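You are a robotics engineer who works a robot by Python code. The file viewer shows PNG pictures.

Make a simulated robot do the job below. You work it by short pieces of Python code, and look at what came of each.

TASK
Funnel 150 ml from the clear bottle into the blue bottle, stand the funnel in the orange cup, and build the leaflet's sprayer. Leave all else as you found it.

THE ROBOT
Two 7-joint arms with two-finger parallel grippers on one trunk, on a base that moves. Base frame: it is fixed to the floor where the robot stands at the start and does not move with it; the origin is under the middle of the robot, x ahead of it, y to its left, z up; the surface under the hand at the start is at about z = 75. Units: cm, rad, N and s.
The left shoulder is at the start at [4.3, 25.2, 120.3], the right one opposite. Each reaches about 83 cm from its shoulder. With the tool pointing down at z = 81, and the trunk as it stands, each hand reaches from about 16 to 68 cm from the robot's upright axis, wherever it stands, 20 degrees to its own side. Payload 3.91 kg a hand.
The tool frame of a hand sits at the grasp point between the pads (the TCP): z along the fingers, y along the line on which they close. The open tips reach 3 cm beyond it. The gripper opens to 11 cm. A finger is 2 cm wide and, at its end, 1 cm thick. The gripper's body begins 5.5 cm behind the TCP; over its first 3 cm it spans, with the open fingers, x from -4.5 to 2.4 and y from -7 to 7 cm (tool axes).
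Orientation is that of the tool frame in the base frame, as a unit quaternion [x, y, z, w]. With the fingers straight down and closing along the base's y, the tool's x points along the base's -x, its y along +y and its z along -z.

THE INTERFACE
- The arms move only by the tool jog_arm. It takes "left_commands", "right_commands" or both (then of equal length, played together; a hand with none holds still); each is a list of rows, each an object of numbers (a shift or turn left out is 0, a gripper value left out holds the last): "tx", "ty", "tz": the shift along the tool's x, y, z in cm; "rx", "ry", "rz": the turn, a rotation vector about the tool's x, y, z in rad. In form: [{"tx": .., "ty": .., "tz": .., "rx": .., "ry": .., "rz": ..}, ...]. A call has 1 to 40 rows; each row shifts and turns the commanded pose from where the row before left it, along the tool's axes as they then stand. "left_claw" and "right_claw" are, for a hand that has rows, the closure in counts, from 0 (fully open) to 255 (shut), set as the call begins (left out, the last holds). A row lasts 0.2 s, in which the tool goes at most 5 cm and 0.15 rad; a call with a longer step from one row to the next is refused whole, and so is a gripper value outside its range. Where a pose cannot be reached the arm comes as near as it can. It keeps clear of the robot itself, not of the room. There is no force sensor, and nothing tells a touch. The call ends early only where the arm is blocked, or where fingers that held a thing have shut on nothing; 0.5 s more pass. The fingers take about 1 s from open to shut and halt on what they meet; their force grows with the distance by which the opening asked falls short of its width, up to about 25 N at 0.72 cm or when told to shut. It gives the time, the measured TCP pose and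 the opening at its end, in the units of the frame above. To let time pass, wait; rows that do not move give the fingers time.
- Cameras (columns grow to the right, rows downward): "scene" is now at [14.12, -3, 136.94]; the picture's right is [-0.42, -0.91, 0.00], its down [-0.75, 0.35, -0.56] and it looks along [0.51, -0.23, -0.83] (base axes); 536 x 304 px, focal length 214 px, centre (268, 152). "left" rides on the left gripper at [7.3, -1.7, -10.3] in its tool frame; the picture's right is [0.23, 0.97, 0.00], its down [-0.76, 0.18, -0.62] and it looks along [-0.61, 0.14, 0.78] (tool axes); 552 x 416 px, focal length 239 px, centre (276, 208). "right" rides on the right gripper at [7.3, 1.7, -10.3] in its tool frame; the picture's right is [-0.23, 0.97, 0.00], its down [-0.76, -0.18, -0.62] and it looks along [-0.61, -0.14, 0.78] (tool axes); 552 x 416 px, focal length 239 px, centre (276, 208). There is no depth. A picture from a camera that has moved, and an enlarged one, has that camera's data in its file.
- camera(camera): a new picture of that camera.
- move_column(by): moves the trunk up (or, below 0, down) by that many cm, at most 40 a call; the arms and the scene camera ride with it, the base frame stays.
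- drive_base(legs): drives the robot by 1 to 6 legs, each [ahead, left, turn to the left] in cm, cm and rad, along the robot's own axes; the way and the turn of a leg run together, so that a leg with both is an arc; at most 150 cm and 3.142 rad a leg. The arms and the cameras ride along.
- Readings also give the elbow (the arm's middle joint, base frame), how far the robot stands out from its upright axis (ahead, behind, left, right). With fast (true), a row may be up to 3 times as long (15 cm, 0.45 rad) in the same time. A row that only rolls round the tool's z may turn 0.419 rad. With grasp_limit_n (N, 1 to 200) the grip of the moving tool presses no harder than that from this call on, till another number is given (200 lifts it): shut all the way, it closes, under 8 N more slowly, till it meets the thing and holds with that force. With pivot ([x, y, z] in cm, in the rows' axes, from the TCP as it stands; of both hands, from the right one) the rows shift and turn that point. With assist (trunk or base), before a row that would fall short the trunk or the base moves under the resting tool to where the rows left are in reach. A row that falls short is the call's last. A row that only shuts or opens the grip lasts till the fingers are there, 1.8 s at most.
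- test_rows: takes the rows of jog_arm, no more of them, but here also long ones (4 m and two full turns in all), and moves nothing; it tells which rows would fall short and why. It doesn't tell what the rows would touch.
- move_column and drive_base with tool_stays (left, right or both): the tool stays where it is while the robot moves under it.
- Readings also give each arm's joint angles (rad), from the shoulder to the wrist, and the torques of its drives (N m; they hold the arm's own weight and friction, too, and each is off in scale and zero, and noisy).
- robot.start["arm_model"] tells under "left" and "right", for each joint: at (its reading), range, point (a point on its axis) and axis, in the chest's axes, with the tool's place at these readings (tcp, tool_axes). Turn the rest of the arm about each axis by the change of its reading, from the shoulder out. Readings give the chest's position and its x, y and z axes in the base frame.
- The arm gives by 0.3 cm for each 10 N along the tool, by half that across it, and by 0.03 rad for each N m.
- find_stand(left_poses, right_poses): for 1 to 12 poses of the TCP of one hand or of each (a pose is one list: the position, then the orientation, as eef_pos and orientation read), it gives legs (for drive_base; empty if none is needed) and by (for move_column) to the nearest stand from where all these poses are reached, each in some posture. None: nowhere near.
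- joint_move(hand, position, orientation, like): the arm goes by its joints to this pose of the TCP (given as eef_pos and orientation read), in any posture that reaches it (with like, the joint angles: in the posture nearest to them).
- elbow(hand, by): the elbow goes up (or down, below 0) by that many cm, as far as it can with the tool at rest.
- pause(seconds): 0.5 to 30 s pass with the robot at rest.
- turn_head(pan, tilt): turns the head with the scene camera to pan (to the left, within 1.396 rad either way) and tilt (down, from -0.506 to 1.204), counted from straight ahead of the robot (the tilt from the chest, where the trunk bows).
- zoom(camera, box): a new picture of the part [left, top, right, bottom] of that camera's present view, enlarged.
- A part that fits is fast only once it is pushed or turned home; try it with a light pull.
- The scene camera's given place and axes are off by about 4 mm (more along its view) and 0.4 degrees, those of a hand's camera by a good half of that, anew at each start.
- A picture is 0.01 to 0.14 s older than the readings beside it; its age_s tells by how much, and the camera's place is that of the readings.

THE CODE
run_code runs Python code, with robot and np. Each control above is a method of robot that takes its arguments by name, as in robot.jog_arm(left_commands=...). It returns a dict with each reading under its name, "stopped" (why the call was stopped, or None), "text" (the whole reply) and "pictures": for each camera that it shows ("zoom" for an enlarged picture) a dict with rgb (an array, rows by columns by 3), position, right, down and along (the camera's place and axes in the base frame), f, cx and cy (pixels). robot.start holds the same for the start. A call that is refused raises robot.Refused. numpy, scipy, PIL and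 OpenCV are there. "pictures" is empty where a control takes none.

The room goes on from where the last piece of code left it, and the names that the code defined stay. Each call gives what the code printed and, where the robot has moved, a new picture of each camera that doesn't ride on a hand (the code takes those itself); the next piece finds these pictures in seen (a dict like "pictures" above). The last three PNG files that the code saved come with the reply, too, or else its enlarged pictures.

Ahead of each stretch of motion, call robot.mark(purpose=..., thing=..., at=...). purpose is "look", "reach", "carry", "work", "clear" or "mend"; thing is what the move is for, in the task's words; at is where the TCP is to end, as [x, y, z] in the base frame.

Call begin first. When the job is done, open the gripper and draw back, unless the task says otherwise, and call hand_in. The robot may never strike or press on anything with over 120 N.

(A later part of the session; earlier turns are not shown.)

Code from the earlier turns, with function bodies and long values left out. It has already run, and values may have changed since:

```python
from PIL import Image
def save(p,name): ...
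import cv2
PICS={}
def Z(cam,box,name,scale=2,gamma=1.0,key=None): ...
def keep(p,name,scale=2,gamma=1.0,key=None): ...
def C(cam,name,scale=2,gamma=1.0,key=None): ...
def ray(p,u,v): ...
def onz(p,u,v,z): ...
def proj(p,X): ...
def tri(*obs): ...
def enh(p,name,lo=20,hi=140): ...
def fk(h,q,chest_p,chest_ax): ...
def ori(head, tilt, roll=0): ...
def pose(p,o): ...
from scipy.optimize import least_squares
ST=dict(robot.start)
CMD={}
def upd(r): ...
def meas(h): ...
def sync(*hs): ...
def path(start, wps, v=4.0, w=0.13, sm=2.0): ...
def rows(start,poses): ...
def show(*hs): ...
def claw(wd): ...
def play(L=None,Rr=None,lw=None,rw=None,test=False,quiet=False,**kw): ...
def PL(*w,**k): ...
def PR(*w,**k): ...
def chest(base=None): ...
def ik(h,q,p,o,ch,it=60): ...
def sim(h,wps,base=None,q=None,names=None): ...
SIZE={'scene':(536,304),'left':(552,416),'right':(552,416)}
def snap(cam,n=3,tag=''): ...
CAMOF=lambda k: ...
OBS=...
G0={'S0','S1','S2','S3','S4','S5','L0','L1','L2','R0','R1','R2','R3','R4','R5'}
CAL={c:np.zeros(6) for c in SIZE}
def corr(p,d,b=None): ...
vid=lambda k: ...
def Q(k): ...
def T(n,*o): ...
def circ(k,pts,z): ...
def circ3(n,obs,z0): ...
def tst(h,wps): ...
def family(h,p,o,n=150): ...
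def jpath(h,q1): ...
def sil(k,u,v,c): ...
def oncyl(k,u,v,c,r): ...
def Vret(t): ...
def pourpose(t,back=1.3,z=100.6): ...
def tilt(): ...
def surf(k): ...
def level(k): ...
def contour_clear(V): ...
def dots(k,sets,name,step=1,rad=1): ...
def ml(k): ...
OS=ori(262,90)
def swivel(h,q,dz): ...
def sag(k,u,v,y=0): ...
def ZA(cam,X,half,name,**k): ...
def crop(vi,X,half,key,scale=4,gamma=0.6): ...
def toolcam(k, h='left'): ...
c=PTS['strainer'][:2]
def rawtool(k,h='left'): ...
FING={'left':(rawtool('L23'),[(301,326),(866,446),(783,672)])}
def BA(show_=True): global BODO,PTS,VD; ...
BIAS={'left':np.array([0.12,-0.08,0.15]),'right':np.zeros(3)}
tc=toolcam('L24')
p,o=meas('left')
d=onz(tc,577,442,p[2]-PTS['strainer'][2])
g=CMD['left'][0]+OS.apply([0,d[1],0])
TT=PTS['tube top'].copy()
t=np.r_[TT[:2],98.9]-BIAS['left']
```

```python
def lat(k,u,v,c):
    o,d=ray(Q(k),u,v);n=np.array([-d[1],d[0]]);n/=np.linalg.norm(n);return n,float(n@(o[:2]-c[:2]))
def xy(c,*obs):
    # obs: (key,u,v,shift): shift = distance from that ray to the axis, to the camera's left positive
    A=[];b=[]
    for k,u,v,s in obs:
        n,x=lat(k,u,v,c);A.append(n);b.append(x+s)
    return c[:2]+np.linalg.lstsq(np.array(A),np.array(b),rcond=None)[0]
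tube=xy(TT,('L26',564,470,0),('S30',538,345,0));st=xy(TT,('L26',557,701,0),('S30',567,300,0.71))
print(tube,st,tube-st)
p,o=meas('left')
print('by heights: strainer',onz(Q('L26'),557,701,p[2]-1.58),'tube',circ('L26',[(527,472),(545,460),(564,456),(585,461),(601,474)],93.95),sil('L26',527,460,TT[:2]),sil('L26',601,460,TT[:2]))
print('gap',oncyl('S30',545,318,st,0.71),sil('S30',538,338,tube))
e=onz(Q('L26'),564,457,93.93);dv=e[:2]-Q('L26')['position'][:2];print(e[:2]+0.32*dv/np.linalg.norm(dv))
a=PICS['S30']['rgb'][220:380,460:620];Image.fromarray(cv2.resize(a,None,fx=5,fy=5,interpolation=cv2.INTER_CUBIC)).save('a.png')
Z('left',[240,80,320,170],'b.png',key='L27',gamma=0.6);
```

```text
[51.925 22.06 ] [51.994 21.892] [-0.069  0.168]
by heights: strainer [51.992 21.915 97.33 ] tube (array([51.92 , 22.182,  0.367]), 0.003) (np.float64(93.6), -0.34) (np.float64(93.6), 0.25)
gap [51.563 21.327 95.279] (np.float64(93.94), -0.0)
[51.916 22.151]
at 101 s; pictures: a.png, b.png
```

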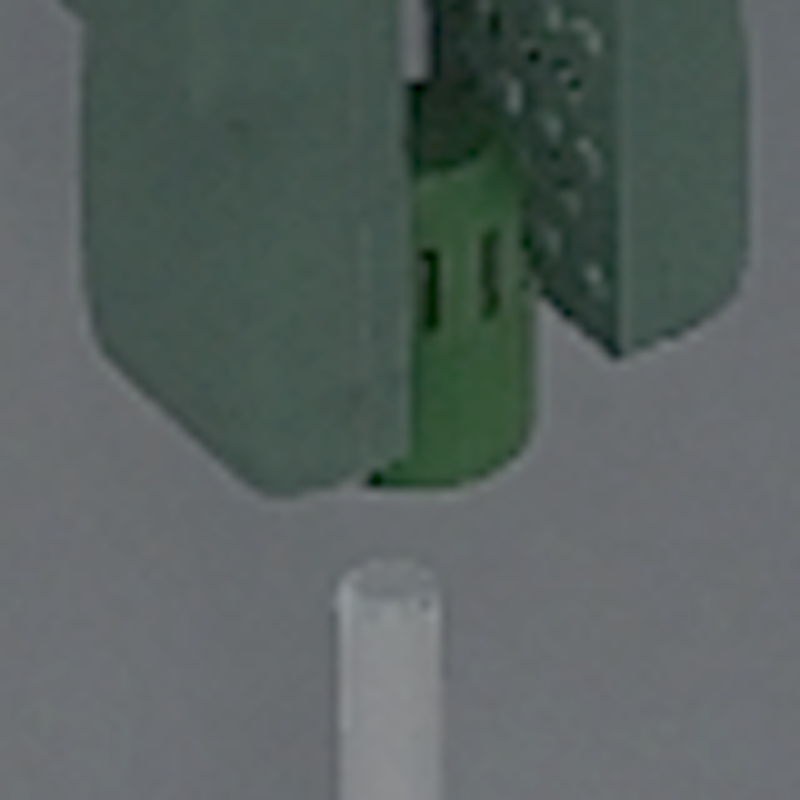

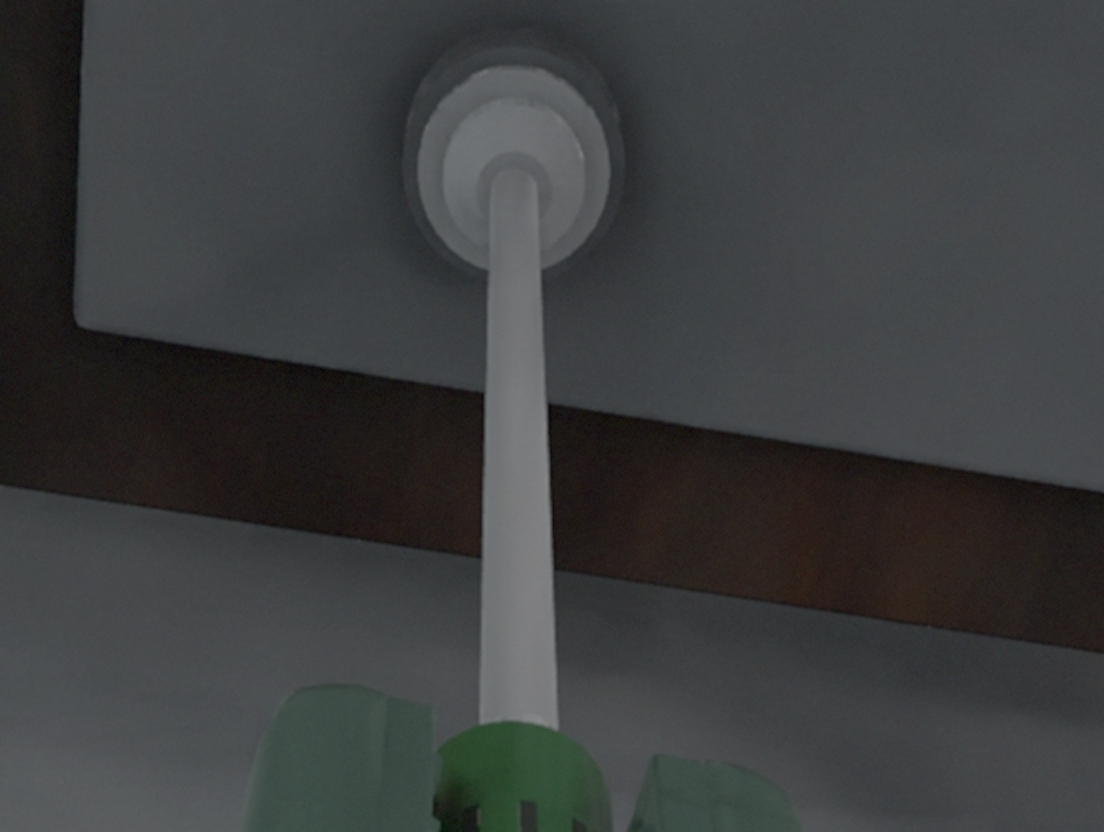

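```python
def rel(h,d,o=None): return (CMD[h][0]+np.array(d,float),CMD[h][1] if o is None else o)
def big(k,X,half,name,s=5):
    u,v=proj(Q(k),X).astype(int);p=dict(PICS[k]);p['rgb']=p['rgb'][v-half:v+half,u-half:u+half];p['cx']-=u-half;p['cy']-=v-half
    return keep(p,name,s,1,k+'x')
play(L=PL(rel('left',[-0.07,0.19,-1.0]),v=0.6,sm=1))
Z('left',[215,105,335,200],'b.png',key='L28',gamma=0.55);ZA('scene',[52,22,95],45,None,key='S31',gamma=0.55);big('S31',TT,80,'a.png');
```

```text
t 102.0 rows 3
left [52.08 22.21 97.86] err [ 0.389 -0.088  0.11 ] rot [-0.002 -0.004 -0.   ] grip 1.31 elbow [21.5, 16.97, 119.35]
  q [1.866, 0.62, -1.634, 0.763, -1.529, 1.489, -1.777] tau [22.08, 1.97, 3.73, -0.44, 0.17, -0.12, -0.22]
at 102 s; pictures: scene, b.png, a.png
```

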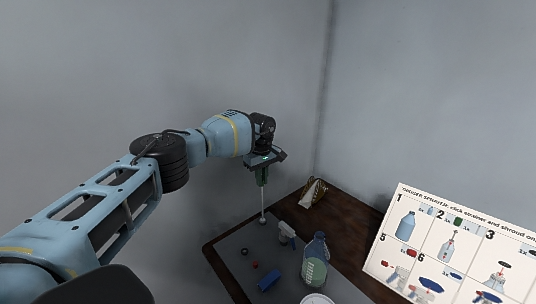

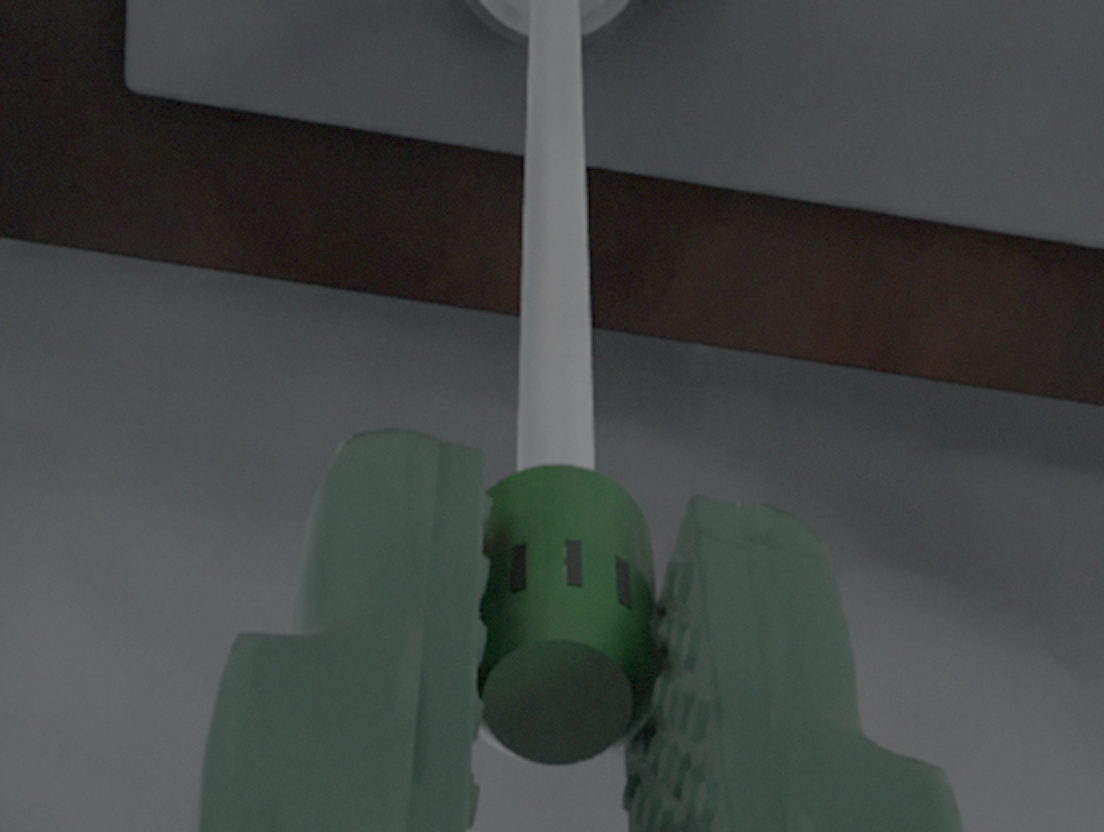

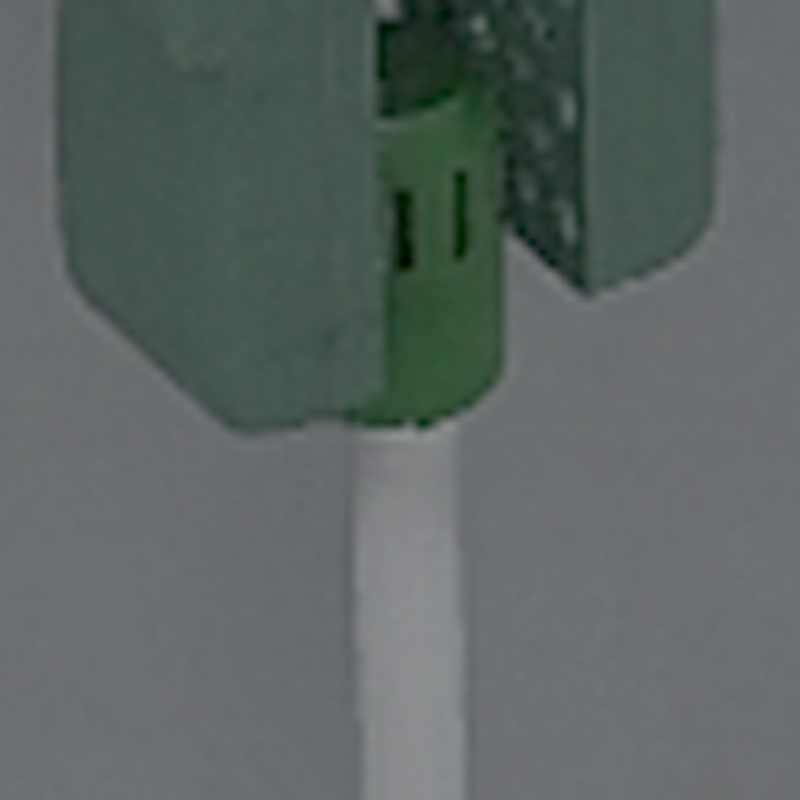

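```python
robot.mark(purpose='work',thing='click the strainer onto the dip tube',at=[TT[0],TT[1],96.3])
play(L=PL(rel('left',[0,-0.12,-0.1]),rel('left',[0,-0.12,-0.8]),v=0.3,sm=1))
Z('left',[215,105,335,200],'b.png',key='L29',gamma=0.55);ZA('scene',[52,22,95],45,None,key='S31',gamma=0.55);big('S31',TT,80,'a.png');
```

```text
t 103.1 rows 4
left [52.01 22.06 97.16] err [ 0.319 -0.118  0.21 ] rot [-0.002 -0.004 -0.   ] grip 1.31 elbow [21.51, 16.98, 118.92]
  q [1.854, 0.616, -1.634, 0.756, -1.531, 1.477, -1.78] tau [22.11, 2.91, 4.05, 0.05, 0.08, -0.13, -0.2]
at 103 s; pictures: scene, b.png, a.png
```

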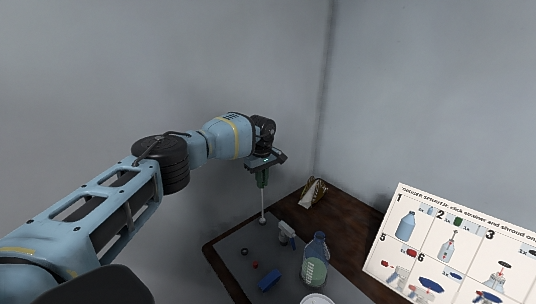

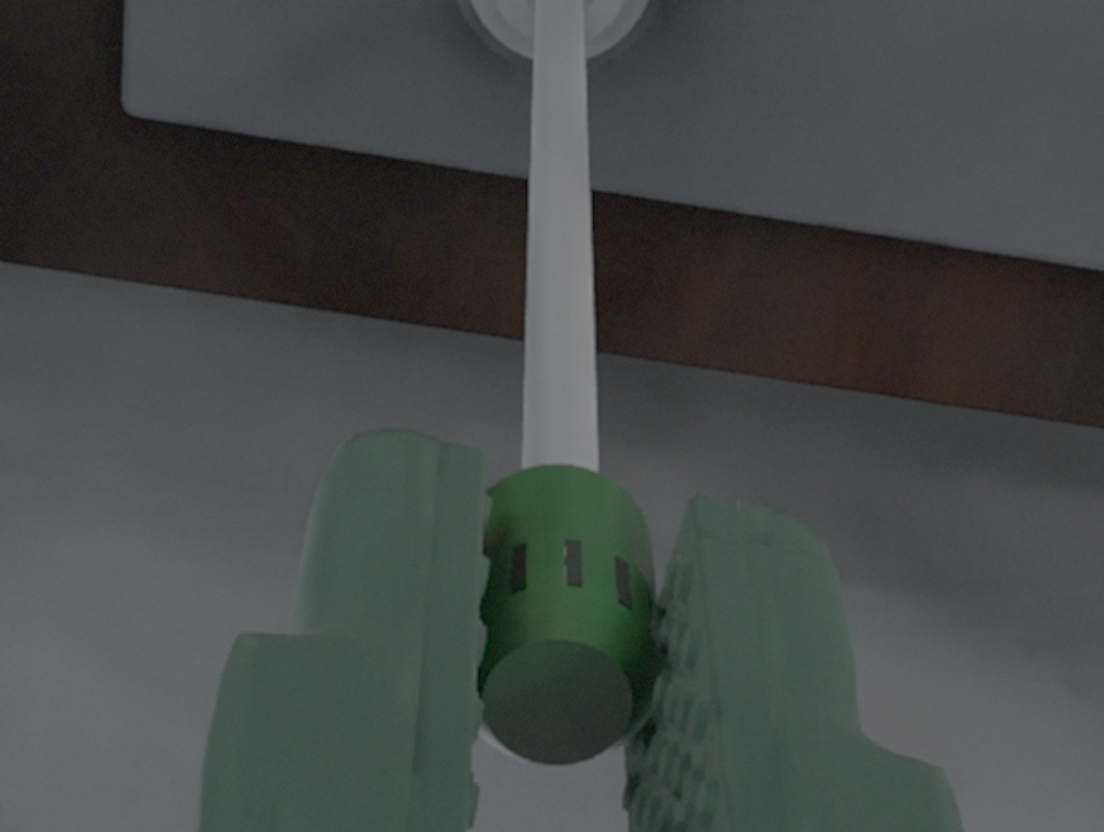

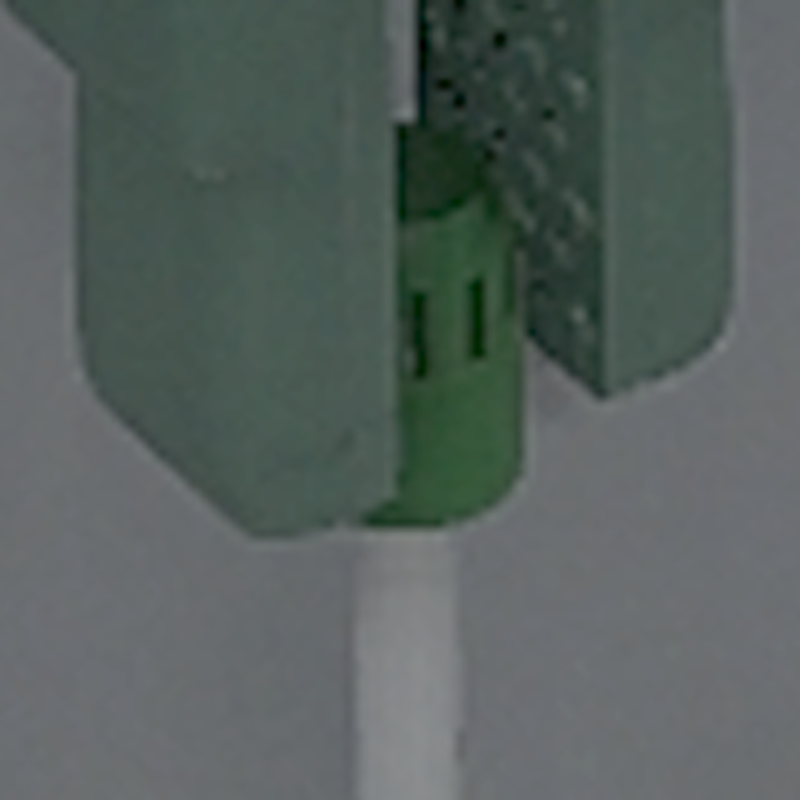

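```python
def tau(h): return np.array(ST[h+'_joint torques'])
def force(h,t0):
    t,Rt,pts,ax=fk(h,ST[h+'_joint angles'],*chest());J=np.cross(ax,t-pts)/100;w=1/np.array([.6,.6,.35,.3,.15,.15,.3])
    return np.linalg.lstsq(J*w[:,None],-(tau(h)-t0)*w,rcond=None)[0]
def press(h,d,step,nmax,Fmax,t0=None):
    t0=tau(h) if t0 is None else t0;d=np.array(d,float);e0=(meas(h)[0]-CMD[h][0])@d
    for i in range(nmax):
        r=play(**{'L' if h=='left' else 'Rr':[rel(h,d*step)]},quiet=True);F=force(h,t0);give=e0-(meas(h)[0]-CMD[h][0])@d
        print(meas(h)[0],'give %.2f'%give,'F',F.round(1),ST[h+'_grip_width'])
        if -F@d>Fmax or give>Fmax*0.03+0.15 or r['stopped']: break
T0=tau('left')
press('left',[0,0,-1],0.35,6,19)
Z('left',[215,105,335,200],'b.png',key='L30',gamma=0.55);ZA('scene',[52,22,95],45,None,key='S31',gamma=0.55);big('S31',TT,80,'a.png');
```

```text
[51.91 22.1  96.88] give 0.07 F [-0.2  0.2  0.4] 1.31
[51.96 22.06 96.67] give 0.21 F [-0.5  0.1  4.7] 1.31
[51.92 22.06 96.66] give 0.55 F [ 0.1  0.8 10.9] 1.31
[52.02 22.   96.56] give 0.80 F [-0.6  0.1 15.2] 1.34
at 105 s; pictures: scene, b.png, a.png
```

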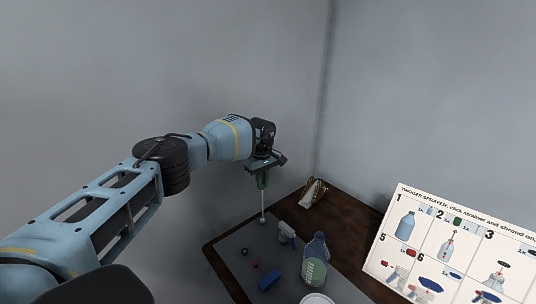

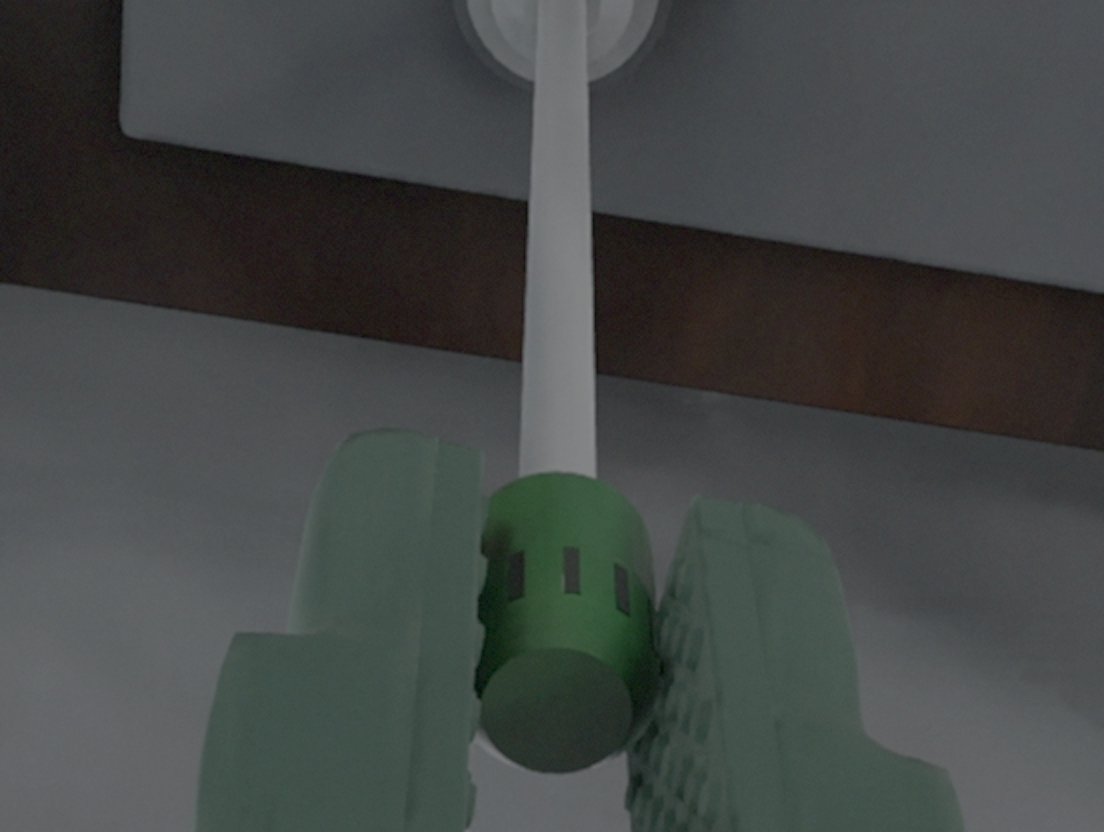

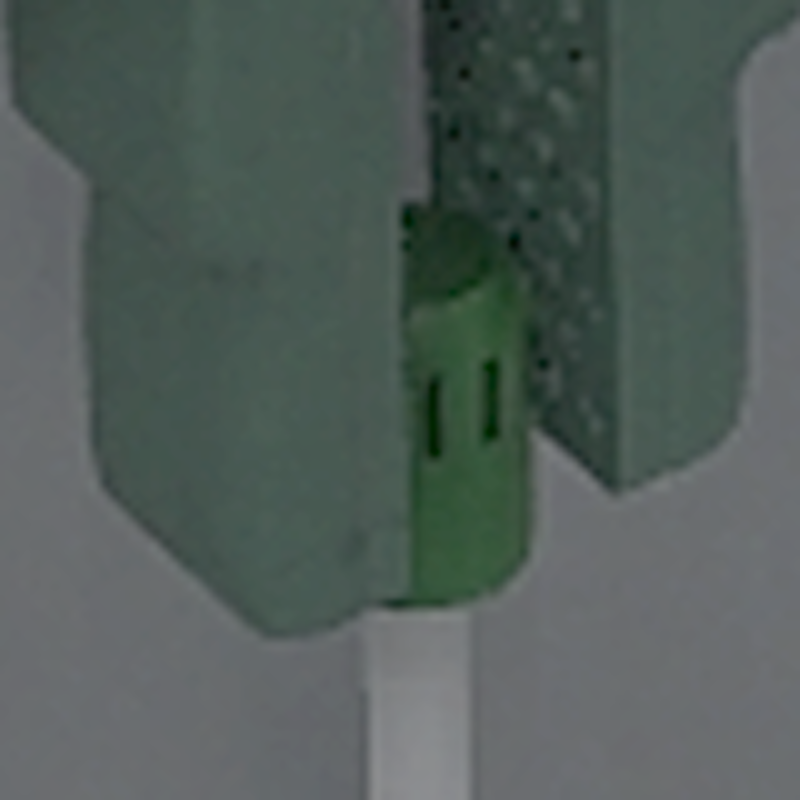

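```python
def green_bottom(k):
    u,v=proj(Q(k),TT).astype(int);a=PICS[k]['rgb'][v-10:v+70,u-2:u+10].astype(float).mean(1)[:,0]
    lo,hi=a[:20].min(),a[-10:].mean();return v-10+float(np.clip((hi-a)/(hi-a[25:35].mean()),0,1)[35:].sum()+35)
print(green_bottom('S31'))
for i in range(2):
    press('left',[0,0,-1],0.3,1,30,T0);ZA('scene',[52,22,95],45,None,key='S31',gamma=0.55);print(green_bottom('S31'))
Z('left',[215,85,335,200],'b.png',key='L31',gamma=0.55);big('S31',TT,80,'a.png');ZA('scene',[52,22,87],45,'c.png',key='S32',gamma=0.55);
```

```text
381.48371404399325
[52.   22.08 96.21] give -0.05 F [-0.8  0.1 16.4] 1.33
380.4566979522184
[51.9  22.06 96.18] give 0.27 F [-1.1 -0.1 15.9] 1.34
380.87247754886425
at 106 s; pictures: scene, b.png, a.png, c.png
```

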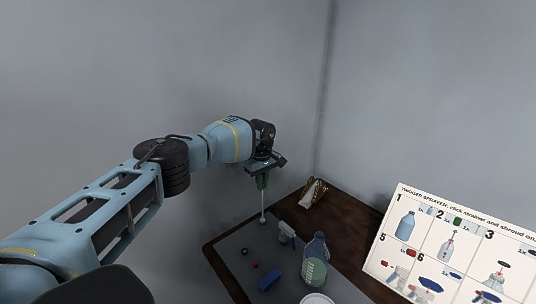

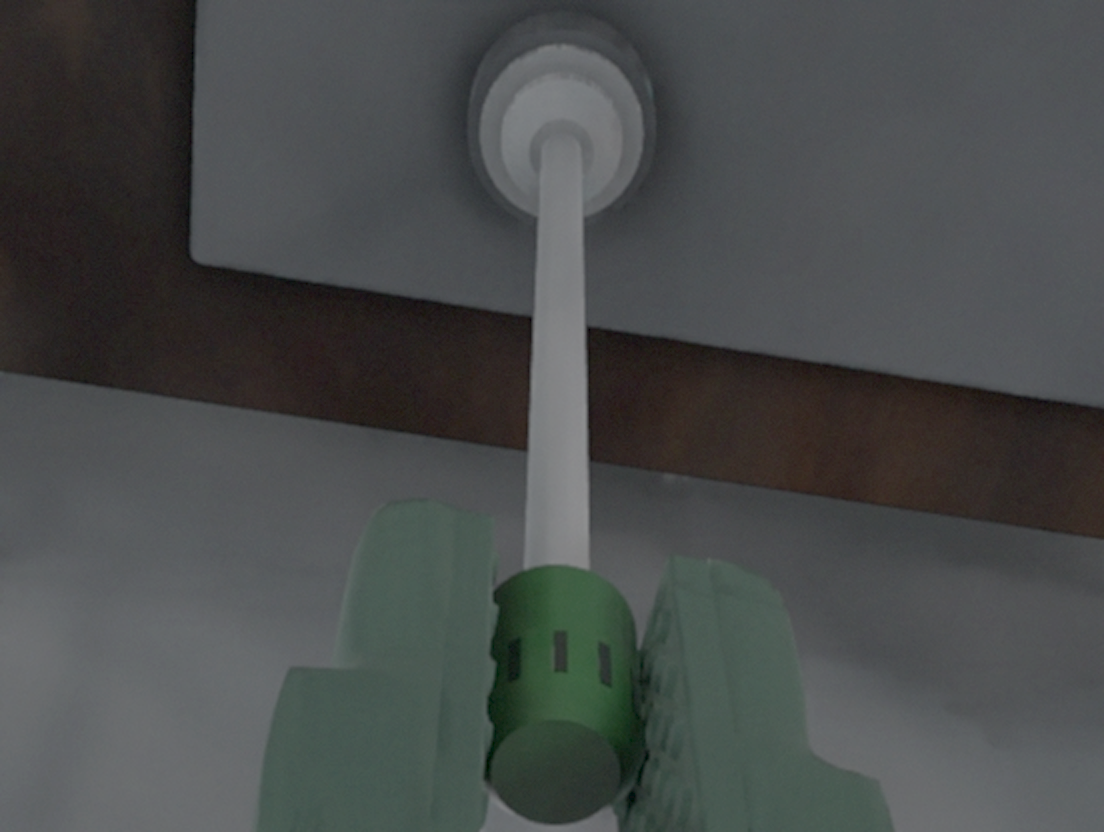

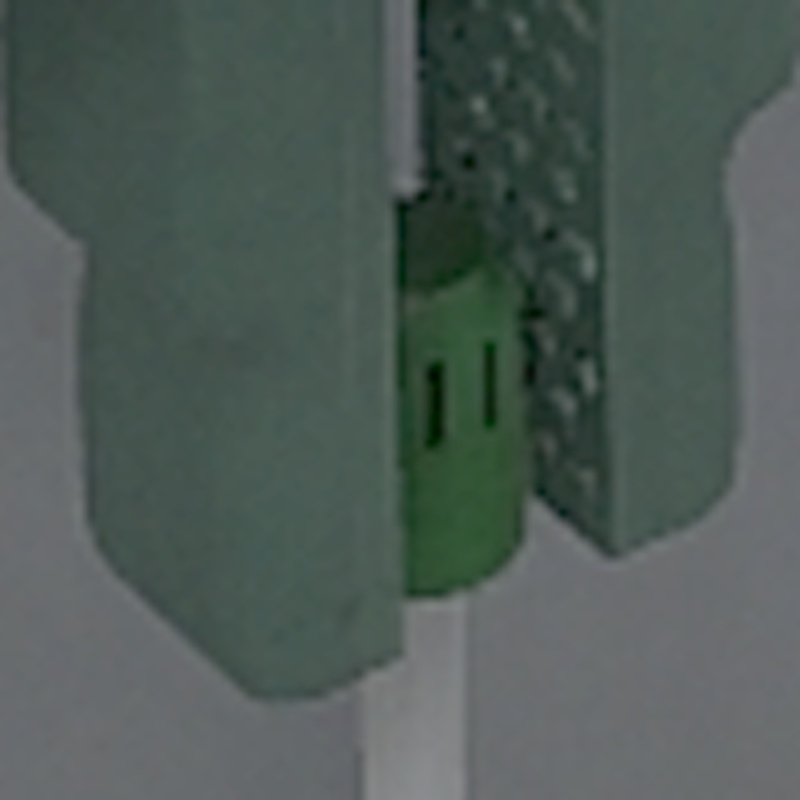

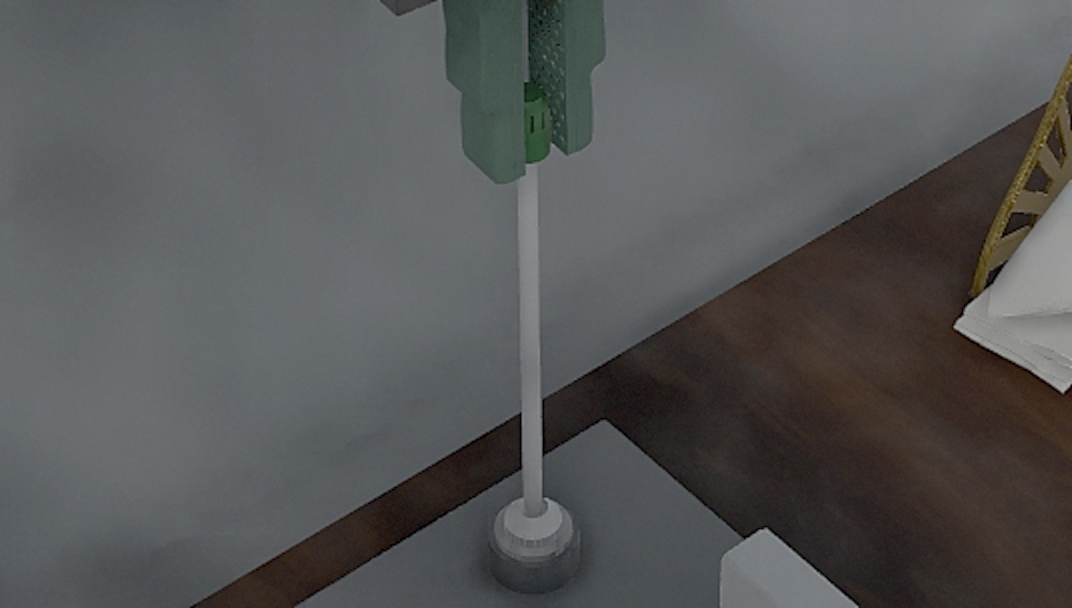

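```python
robot.mark(purpose='work',thing='light pull on the strainer',at=[TT[0],TT[1],96.75])
dz=96.75-0.15-CMD['left'][0][2];print(dz)
play(L=PL(rel('left',[0,0,dz]),v=0.6,sm=1));print(force('left',T0))
Z('left',[215,85,335,200],'b.png',key='L32',gamma=0.55);ZA('scene',[52,22,87],45,'c.png',key='S33',gamma=0.55)
a=big('S32',[52,22.1,77.5],65,None,4)['rgb'];b=big('S33',[52,22.1,77.5],65,None,4)['rgb'];n=min(len(a),len(b));Image.fromarray(np.hstack([a[:n],b[:n]])).save('a.png')
```

```text
1.649999999999963
t 107.3 rows 4
left [51.98 22.01 96.82] err [ 0.289 -0.168  0.22 ] rot [-0.005 -0.004  0.002] grip 1.32 elbow [21.08, 16.92, 118.41]
  q [1.845, 0.62, -1.63, 0.761, -1.534, 1.471, -1.778] tau [22.11, 2.35, 3.88, -0.36, 0.11, -0.06, -0.28]
[ 0.202 -0.089  0.084]
at 107 s; pictures: scene, b.png, c.png, a.png
```

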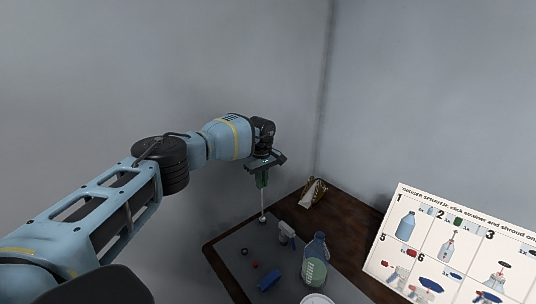

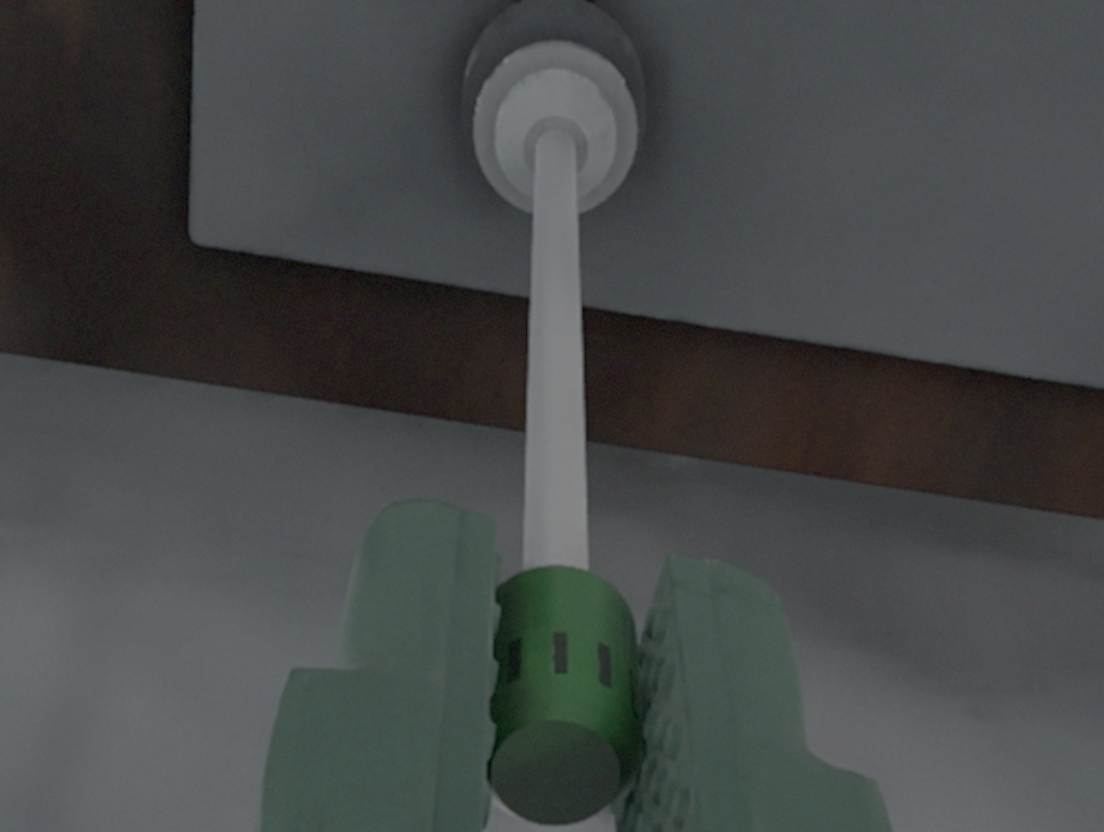

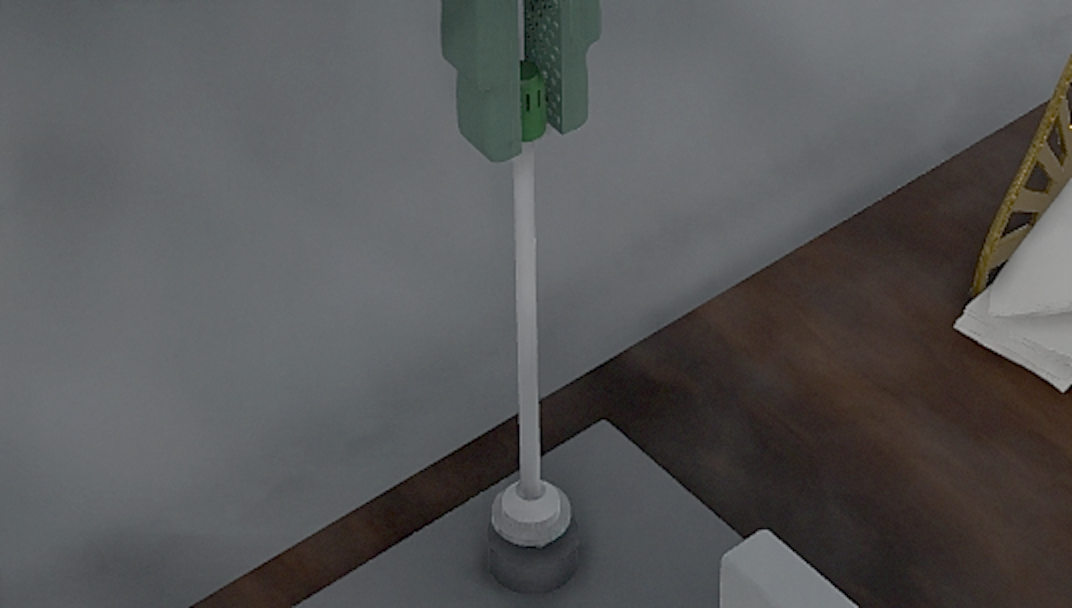

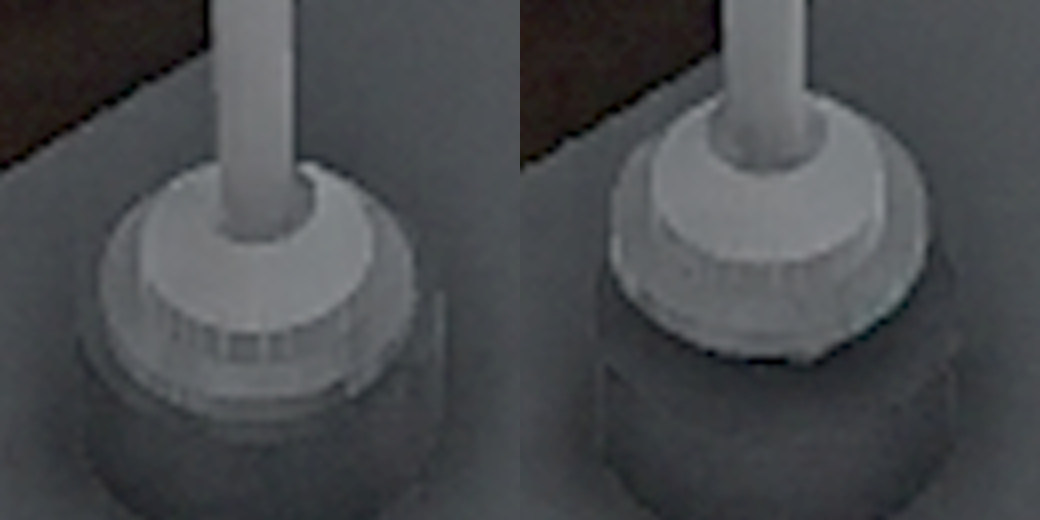

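```python
HH=55;OH=ori(HH,0,-180);dH=ori(HH,0).apply([0,0,1])
HO=np.array([48.6,-4.05,100.0])
WL=[(CMD['left'][0]+[0,0,2.5],OS,1.5),([49,18,108],OS),([48.5,5,118],OS),(HO+[0,0,19.3]-BIAS['left'],OS)]
WR=[([48,-64,103],ori(5,0,-20)),([41,-42,108],ori(30,0,-90)),([41.5,-20,104],ori(48,0,-160)),(HO-dH*8-[0,0,0.6],OH)]
tst('left',WL);sim('left',WL)
for sg in(1,-1):
    W2=WR+[(HO-dH*1.5,OH),(HO-dH*1.5+[0,0,10],ori(HH,0,-180+90*sg)),(HO-dH*1.5+[0,0,16],ori(HH,0,0)),(HO-dH*1.5+[0,0,-4.5],ori(HH,0,0))]
    tst('right',W2);sim('right',W2)
```

```text
left every row is in reach
[51.691 22.178 99.1  ] q [ 1.88  0.63 -1.63  0.78 -1.53  1.51 -1.77] err 0.000 elbow [ 21.  17. 120.] maxy 17
[ 49  18 108] q [ 2.04  0.74 -1.61  1.11 -1.51  1.67 -1.55] err 0.000 elbow [ 18.  20. 124.] maxy 20
[ 48.5   5.  118. ] q [ 2.2   0.59 -1.56  1.26 -1.39  1.82 -1.23] err 0.000 elbow [ 21.  16. 129.] maxy 19
[ 48.48  -3.97 119.15] q [ 2.21  0.45 -1.53  1.3  -1.34  1.81 -1.04] err 0.000 elbow [ 23.  12. 130.] maxy 15
right right hand would fall short: row 2, 3, 7 (row 2: joint 4 at its end (1 is at the shoulder); short by 11.9 cm and 0.646 rad; another posture of the arm reaches the last pose; with assist the robot looks for a place from which the rows are in reach)
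[ 48 -64 103] q [-0.5   1.23  0.27  2.36  2.34  0.81  1.52] err 0.000 elbow [  8. -87. 111.] maxy -84
[ 41 -42 108] q [ 0.47  1.09 -0.68  2.51  2.62  0.92 -0.25] err 0.261 elbow [ 18. -82. 104.] maxy -82
[ 41.5 -20.  104. ] q [ 1.1   0.54 -1.34  2.21  2.64  0.91 -1.49] err 0.000 elbow [ 31. -65.  99.] maxy -65
[ 44.011 -10.603  99.4  ] q [ 1.21  0.32 -1.46  1.83  2.53  0.71 -1.63] err 0.000 elbow [ 34. -57. 100.] maxy -57
[ 47.74   -5.279 100.   ] q [ 1.28  0.17 -1.44  1.58  2.55  0.61 -1.6 ] err 0.000 elbow [ 34. -52. 101.] maxy -52
[ 47.74   -5.279 110.   ] q [ 1.55  0.19 -1.5   1.73  2.86  0.76 -0.08] err 0.000 elbow [ 39. -52. 109.] maxy -51
[ 47.74   -5.279 116.   ] q [ 2.29  0.05 -2.12  1.77  2.86  0.91  2.31] err 0.108 elbow [ 38. -48. 132.] maxy -48
[47.74  -5.279 95.5  ] q [ 1.84 -0.07 -2.32  1.47  2.58  1.04  2.48] err 0.000 elbow [ 38. -44. 116.] maxy -44
right right hand would fall short: row 2, 3, 7, 8 (row 2: joint 4 at its end (1 is at the shoulder); short by 11.9 cm and 0.646 rad; another posture of the arm reaches the last pose; with assist the robot looks for a place from which the rows are in reach)
[ 48 -64 103] q [-0.5   1.23  0.27  2.36  2.34  0.81  1.52] err 0.000 elbow [  8. -87. 111.] maxy -84
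[ 41 -42 108] q [ 0.47  1.09 -0.68  2.51  2.62  0.92 -0.25] err 0.261 elbow [ 18. -82. 104.] maxy -82
[ 41.5 -20.  104. ] q [ 1.1   0.54 -1.34  2.21  2.64  0.91 -1.49] err 0.000 elbow [ 31. -65.  99.] maxy -65
[ 44.011 -10.603  99.4  ] q [ 1.21  0.32 -1.46  1.83  2.53  0.71 -1.63] err 0.000 elbow [ 34. -57. 100.] maxy -57
[ 47.74   -5.279 100.   ] q [ 1.28  0.17 -1.44  1.58  2.55  0.61 -1.6 ] err 0.000 elbow [ 34. -52. 101.] maxy -52
[ 47.74   -5.279 110.   ] q [ 1.97  0.13 -1.96  1.73  2.82  0.9  -2.63] err 0.000 elbow [ 40. -49. 122.] maxy -49
[ 47.74   -5.279 116.   ] q [ 2.76 -0.4  -2.57  1.78  2.86  1.03 -3.  ] err 0.270 elbow [ 25. -36. 141.] maxy -36
[47.74  -5.279 95.5  ] q [ 2.14 -0.4  -2.57  1.5   2.86  1.25 -3.  ] err 0.587 elbow [ 33. -34. 125.] maxy -34
at 107 s; pictures: scene
```

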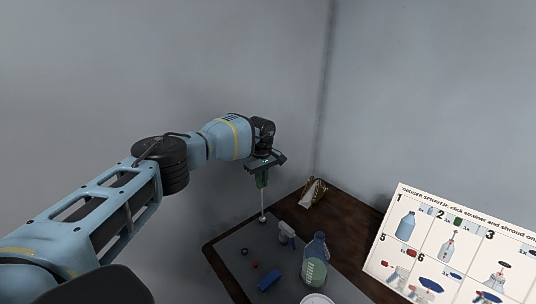

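```python
WR=[([56,-64,104],ori(0,0,-20)),([56,-45,108],ori(15,0,-80)),([50,-24,106],ori(40,0,-150)),(HO-dH*8-[0,0,0.0],OH)]
for sg in(1,-1):
    W2=WR+[(HO-dH*1.5,OH),(HO-dH*1.5+[0,0,10],ori(HH,0,-180+90*sg)),(HO-dH*1.5+[0,0,16],ori(HH,0,0)),(HO-dH*1.5+[0,0,-4.5],ori(HH,0,0))]
    tst('right',W2)
sim('right',W2)
pre=(HO-dH*8+[0,0,3],OH)
q,e,el=ik('right',[1.1,0.25,-1.3,1.83,-0.61,-0.65,1.45],*pre,chest());print(q,e,el);jpath('right',q);sim('right',W2[4:],q=q);
```

```text
right right hand would fall short: row 7 (row 7: joint 5 at its end (1 is at the shoulder); short by 4.2 cm and 1.1 rad; another posture of the arm reaches the last pose; with assist the robot looks for a place from which the rows are in reach)
right right hand would fall short: row 7, 8 (row 7: joint 5, 7 at its end (1 is at the shoulder); short by 3.6 cm and 0.908 rad; another posture of the arm reaches the last pose; with assist the robot looks for a place from which the rows are in reach)
[ 56 -64 104] q [ 0.19  1.24 -0.23  2.17  2.56  0.85  1.37] err 0.000 elbow [ 15. -85. 109.] maxy -84
[ 56 -45 108] q [ 0.92  0.99 -0.86  2.25  2.76  0.99 -0.01] err 0.000 elbow [ 25. -78. 105.] maxy -78
[ 50 -24 106] q [ 1.33  0.65 -1.41  2.12  2.7   0.93 -1.12] err 0.000 elbow [ 34. -67. 106.] maxy -67
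[ 44.011 -10.603 100.   ] q [ 1.4   0.33 -1.66  1.84  2.52  0.81 -1.43] err 0.000 elbow [ 37. -57. 105.] maxy -57
[ 47.74   -5.279 100.   ] q [ 1.43  0.17 -1.62  1.58  2.53  0.7  -1.38] err 0.000 elbow [ 37. -51. 105.] maxy -51
[ 47.74   -5.279 110.   ] q [ 2.09  0.07 -2.1   1.73  2.83  0.94 -2.47] err 0.000 elbow [ 40. -48. 125.] maxy -48
[ 47.74   -5.279 116.   ] q [ 2.76 -0.4  -2.57  1.78  2.86  1.03 -3.  ] err 0.270 elbow [ 25. -36. 141.] maxy -36
[47.74  -5.279 95.5  ] q [ 2.14 -0.4  -2.57  1.5   2.86  1.25 -3.  ] err 0.587 elbow [ 33. -34. 125.] maxy -34
[ 1.202  0.316 -1.366  1.894 -0.461 -0.718  1.331] 5.912314304613274e-05 [ 33.56  -56.888  99.973]
   [ 57. -71.  91.] z [ 1.  -0.  -0.1] elbow [ 11. -83. 102.]
   [ 57. -60.  92.] z [ 1.   0.3 -0. ] elbow [ 12. -80.  99.]
   [ 55. -50.  92.] z [0.9 0.5 0. ] elbow [ 15. -78.  97.]
   [ 53. -40.  92.] z [0.7 0.7 0. ] elbow [ 18. -74.  96.]
   [ 50. -31.  93.] z [ 0.5  0.8 -0.1] elbow [ 21. -71.  95.]
   [ 48. -24.  93.] z [ 0.5  0.9 -0.1] elbow [ 24. -68.  95.]
   [ 47. -19.  95.] z [ 0.5  0.9 -0.2] elbow [ 28. -64.  96.]
   [ 46. -14.  98.] z [ 0.5  0.8 -0.2] elbow [ 31. -60.  97.]
   [ 44. -11. 103.] z [ 0.6  0.8 -0. ] elbow [ 34. -57. 100.]
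[ 47.74   -5.279 100.   ] q [ 1.19  0.15 -1.33  1.58 -0.56 -0.56  1.41] err 0.000 elbow [ 33. -51.  99.] maxy -51
[ 47.74   -5.279 110.   ] q [ 1.89  0.15 -1.88  1.73 -0.32 -0.87  0.4 ] err 0.000 elbow [ 40. -50. 119.] maxy -50
[ 47.74   -5.279 116.   ] q [ 2.48 -0.1  -2.34  1.77 -0.18 -0.96 -0.5 ] err 0.000 elbow [ 34. -43. 137.] maxy -43
[47.74  -5.279 95.5  ] q [ 1.94 -0.18 -2.49  1.47 -0.47 -1.12 -0.5 ] err 0.000 elbow [ 37. -40. 119.] maxy -40
at 107 s; pictures: scene
```

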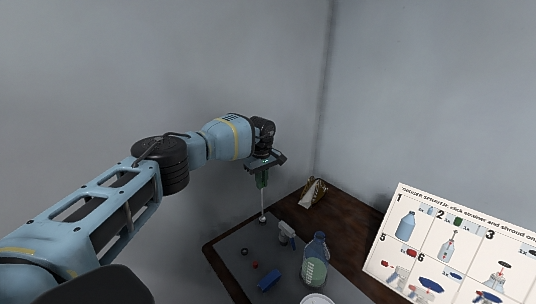

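```python
pre=(np.array([55,-62,108.]),ori(5,0,180))
q,e,el=ik('right',[0.3,0.9,-0.25,2.2,-0.4,-0.7,1.5],*pre,chest());print(q,e,el);jpath('right',q)
WR=[([56,-42,109],ori(20,0,180)),([50,-22,107],ori(45,0,180)),(HO-dH*8,OH)]
sim('right',WR+[(HO-dH*1.5,OH),(HO-dH*1.5+[0,0,10],ori(HH,0,90)),(HO-dH*1.5+[0,0,16],ori(HH,0,0)),(HO-dH*1.5+[0,0,-4.5],ori(HH,0,0))],q=q);
```

```text
[ 0.099  1.185 -0.004  2.266 -0.385 -0.761  1.489] 1.9124556286839352e-07 [ 13.676 -84.897 107.545]
   [ 57. -71.  91.] z [ 1.  -0.  -0.1] elbow [ 11. -83. 102.]
   [ 56. -65.  95.] z [ 1.   0.2 -0. ] elbow [ 11. -83. 103.]
   [ 55. -61.  97.] z [ 0.9  0.4 -0. ] elbow [ 11. -83. 104.]
   [ 54. -57.  98.] z [ 0.8  0.6 -0.1] elbow [ 12. -84. 104.]
   [ 53. -56.  97.] z [ 0.8  0.6 -0.2] elbow [ 12. -84. 105.]
   [ 53. -56.  97.] z [ 0.8  0.5 -0.3] elbow [ 13. -84. 105.]
   [ 54. -58.  99.] z [ 0.9  0.4 -0.3] elbow [ 13. -84. 106.]
   [ 55. -60. 102.] z [ 0.9  0.2 -0.2] elbow [ 13. -85. 107.]
   [ 55. -62. 108.] z [1.  0.1 0. ] elbow [ 14. -85. 108.]
[ 56 -42 109] q [ 0.77  0.81 -0.63  2.23 -0.26 -0.88  1.09] err 0.000 elbow [ 24. -74. 100.] maxy -74
[ 50 -22 107] q [ 0.96  0.48 -0.94  2.08 -0.2  -0.71  0.93] err 0.000 elbow [ 29. -64.  97.] maxy -64
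[ 44.011 -10.603 100.   ] q [ 0.88  0.22 -1.07  1.84 -0.38 -0.53  0.93] err 0.000 elbow [ 26. -55.  93.] maxy -55
[ 47.74   -5.279 100.   ] q [ 0.97  0.06 -1.06  1.58 -0.39 -0.44  0.94] err 0.000 elbow [ 28. -50.  95.] maxy -50
[ 47.74   -5.279 110.   ] q [ 1.66  0.2  -1.62  1.73 -0.3  -0.79  0.08] err 0.000 elbow [ 40. -51. 113.] maxy -50
[ 47.74   -5.279 116.   ] q [ 2.3   0.05 -2.13  1.77 -0.18 -0.91 -0.81] err 0.000 elbow [ 38. -47. 132.] maxy -47
[47.74  -5.279 95.5  ] q [ 1.83 -0.06 -2.31  1.47 -0.57 -1.04 -0.68] err 0.000 elbow [ 38. -44. 116.] maxy -44
at 107 s; pictures: none, as the robot has not moved
```

```python
robot.mark(purpose='reach',thing='dip tube stem',at=(HO-dH*1.5).tolist())
r=upd(robot.joint_move(hand='right',position=pre[0].tolist(),orientation=pre[1].as_quat().tolist(),like=q.tolist()));print(r['stopped']);CMD['right']=pre;show('right')
tst('right',WR+[(HO-dH*1.5,OH),(HO-dH*1.5+[0,0,10],ori(HH,0,90)),(HO-dH*1.5+[0,0,16],ori(HH,0,0)),(HO-dH*1.5+[0,0,-4.5],ori(HH,0,0))])
pl,pr=PL(*WL,sm=2.5),PR(*WR,sm=2.5)
n=max(len(pl),len(pr));pl+=[pl[-1]]*(n-len(pl));pr+=[pr[-1]]*(n-len(pr))
tx=robot.test_rows(left_commands=rows(CMD['left'],pl),right_commands=rows(CMD['right'],pr))['text'];print(tx)
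if tx.startswith('every'):
    robot.mark(purpose='carry',thing='dip tube with strainer to the right hand',at=WL[-1][0].tolist())
    play(L=pl,Rr=pr,rw=3.6)
C('right','a.png',key='R15',gamma=0.7);C('left','b.png',key='L33',gamma=0.6);ZA('scene',HO+[0,0,-1],60,'c.png',key='S34',gamma=0.6);
```

```text
None
right [ 55.1  -62.05 108.03] err [ 0.1  -0.05  0.03] rot [-0.     0.001  0.003] grip 8.54 elbow [14.78, -85.77, 111.09]
  q [0.099, 1.302, -0.063, 2.267, -0.445, -0.803, 1.646] tau [6.95, 11.81, 7.63, 3.02, -0.81, 0.05, 0.1]
right every row is in reach
every row is in reach
t 116.0 rows 17
left [ 48.31  -4.03 119.44] err [-0.17 -0.06  0.29] rot [-0.003 -0.003  0.002] grip 1.32 elbow [23.52, 12.19, 129.98]
  q [2.215, 0.449, -1.524, 1.299, -1.342, 1.815, -1.033] tau [20.51, 1.77, 5.6, -0.98, 0.05, -0.19, -0.21]
right [ 44.05 -10.58 100.07] err [0.039 0.023 0.07 ] rot [ 0.003 -0.005  0.002] grip 3.56 elbow [26.41, -55.45, 93.12]
  q [0.888, 0.222, -1.082, 1.836, -0.4, -0.534, 0.948] tau [13.6, -3.13, 5.09, 6.13, -0.32, 0.68, 0.02]
at 116 s; pictures: scene, a.png, b.png, c.png
```

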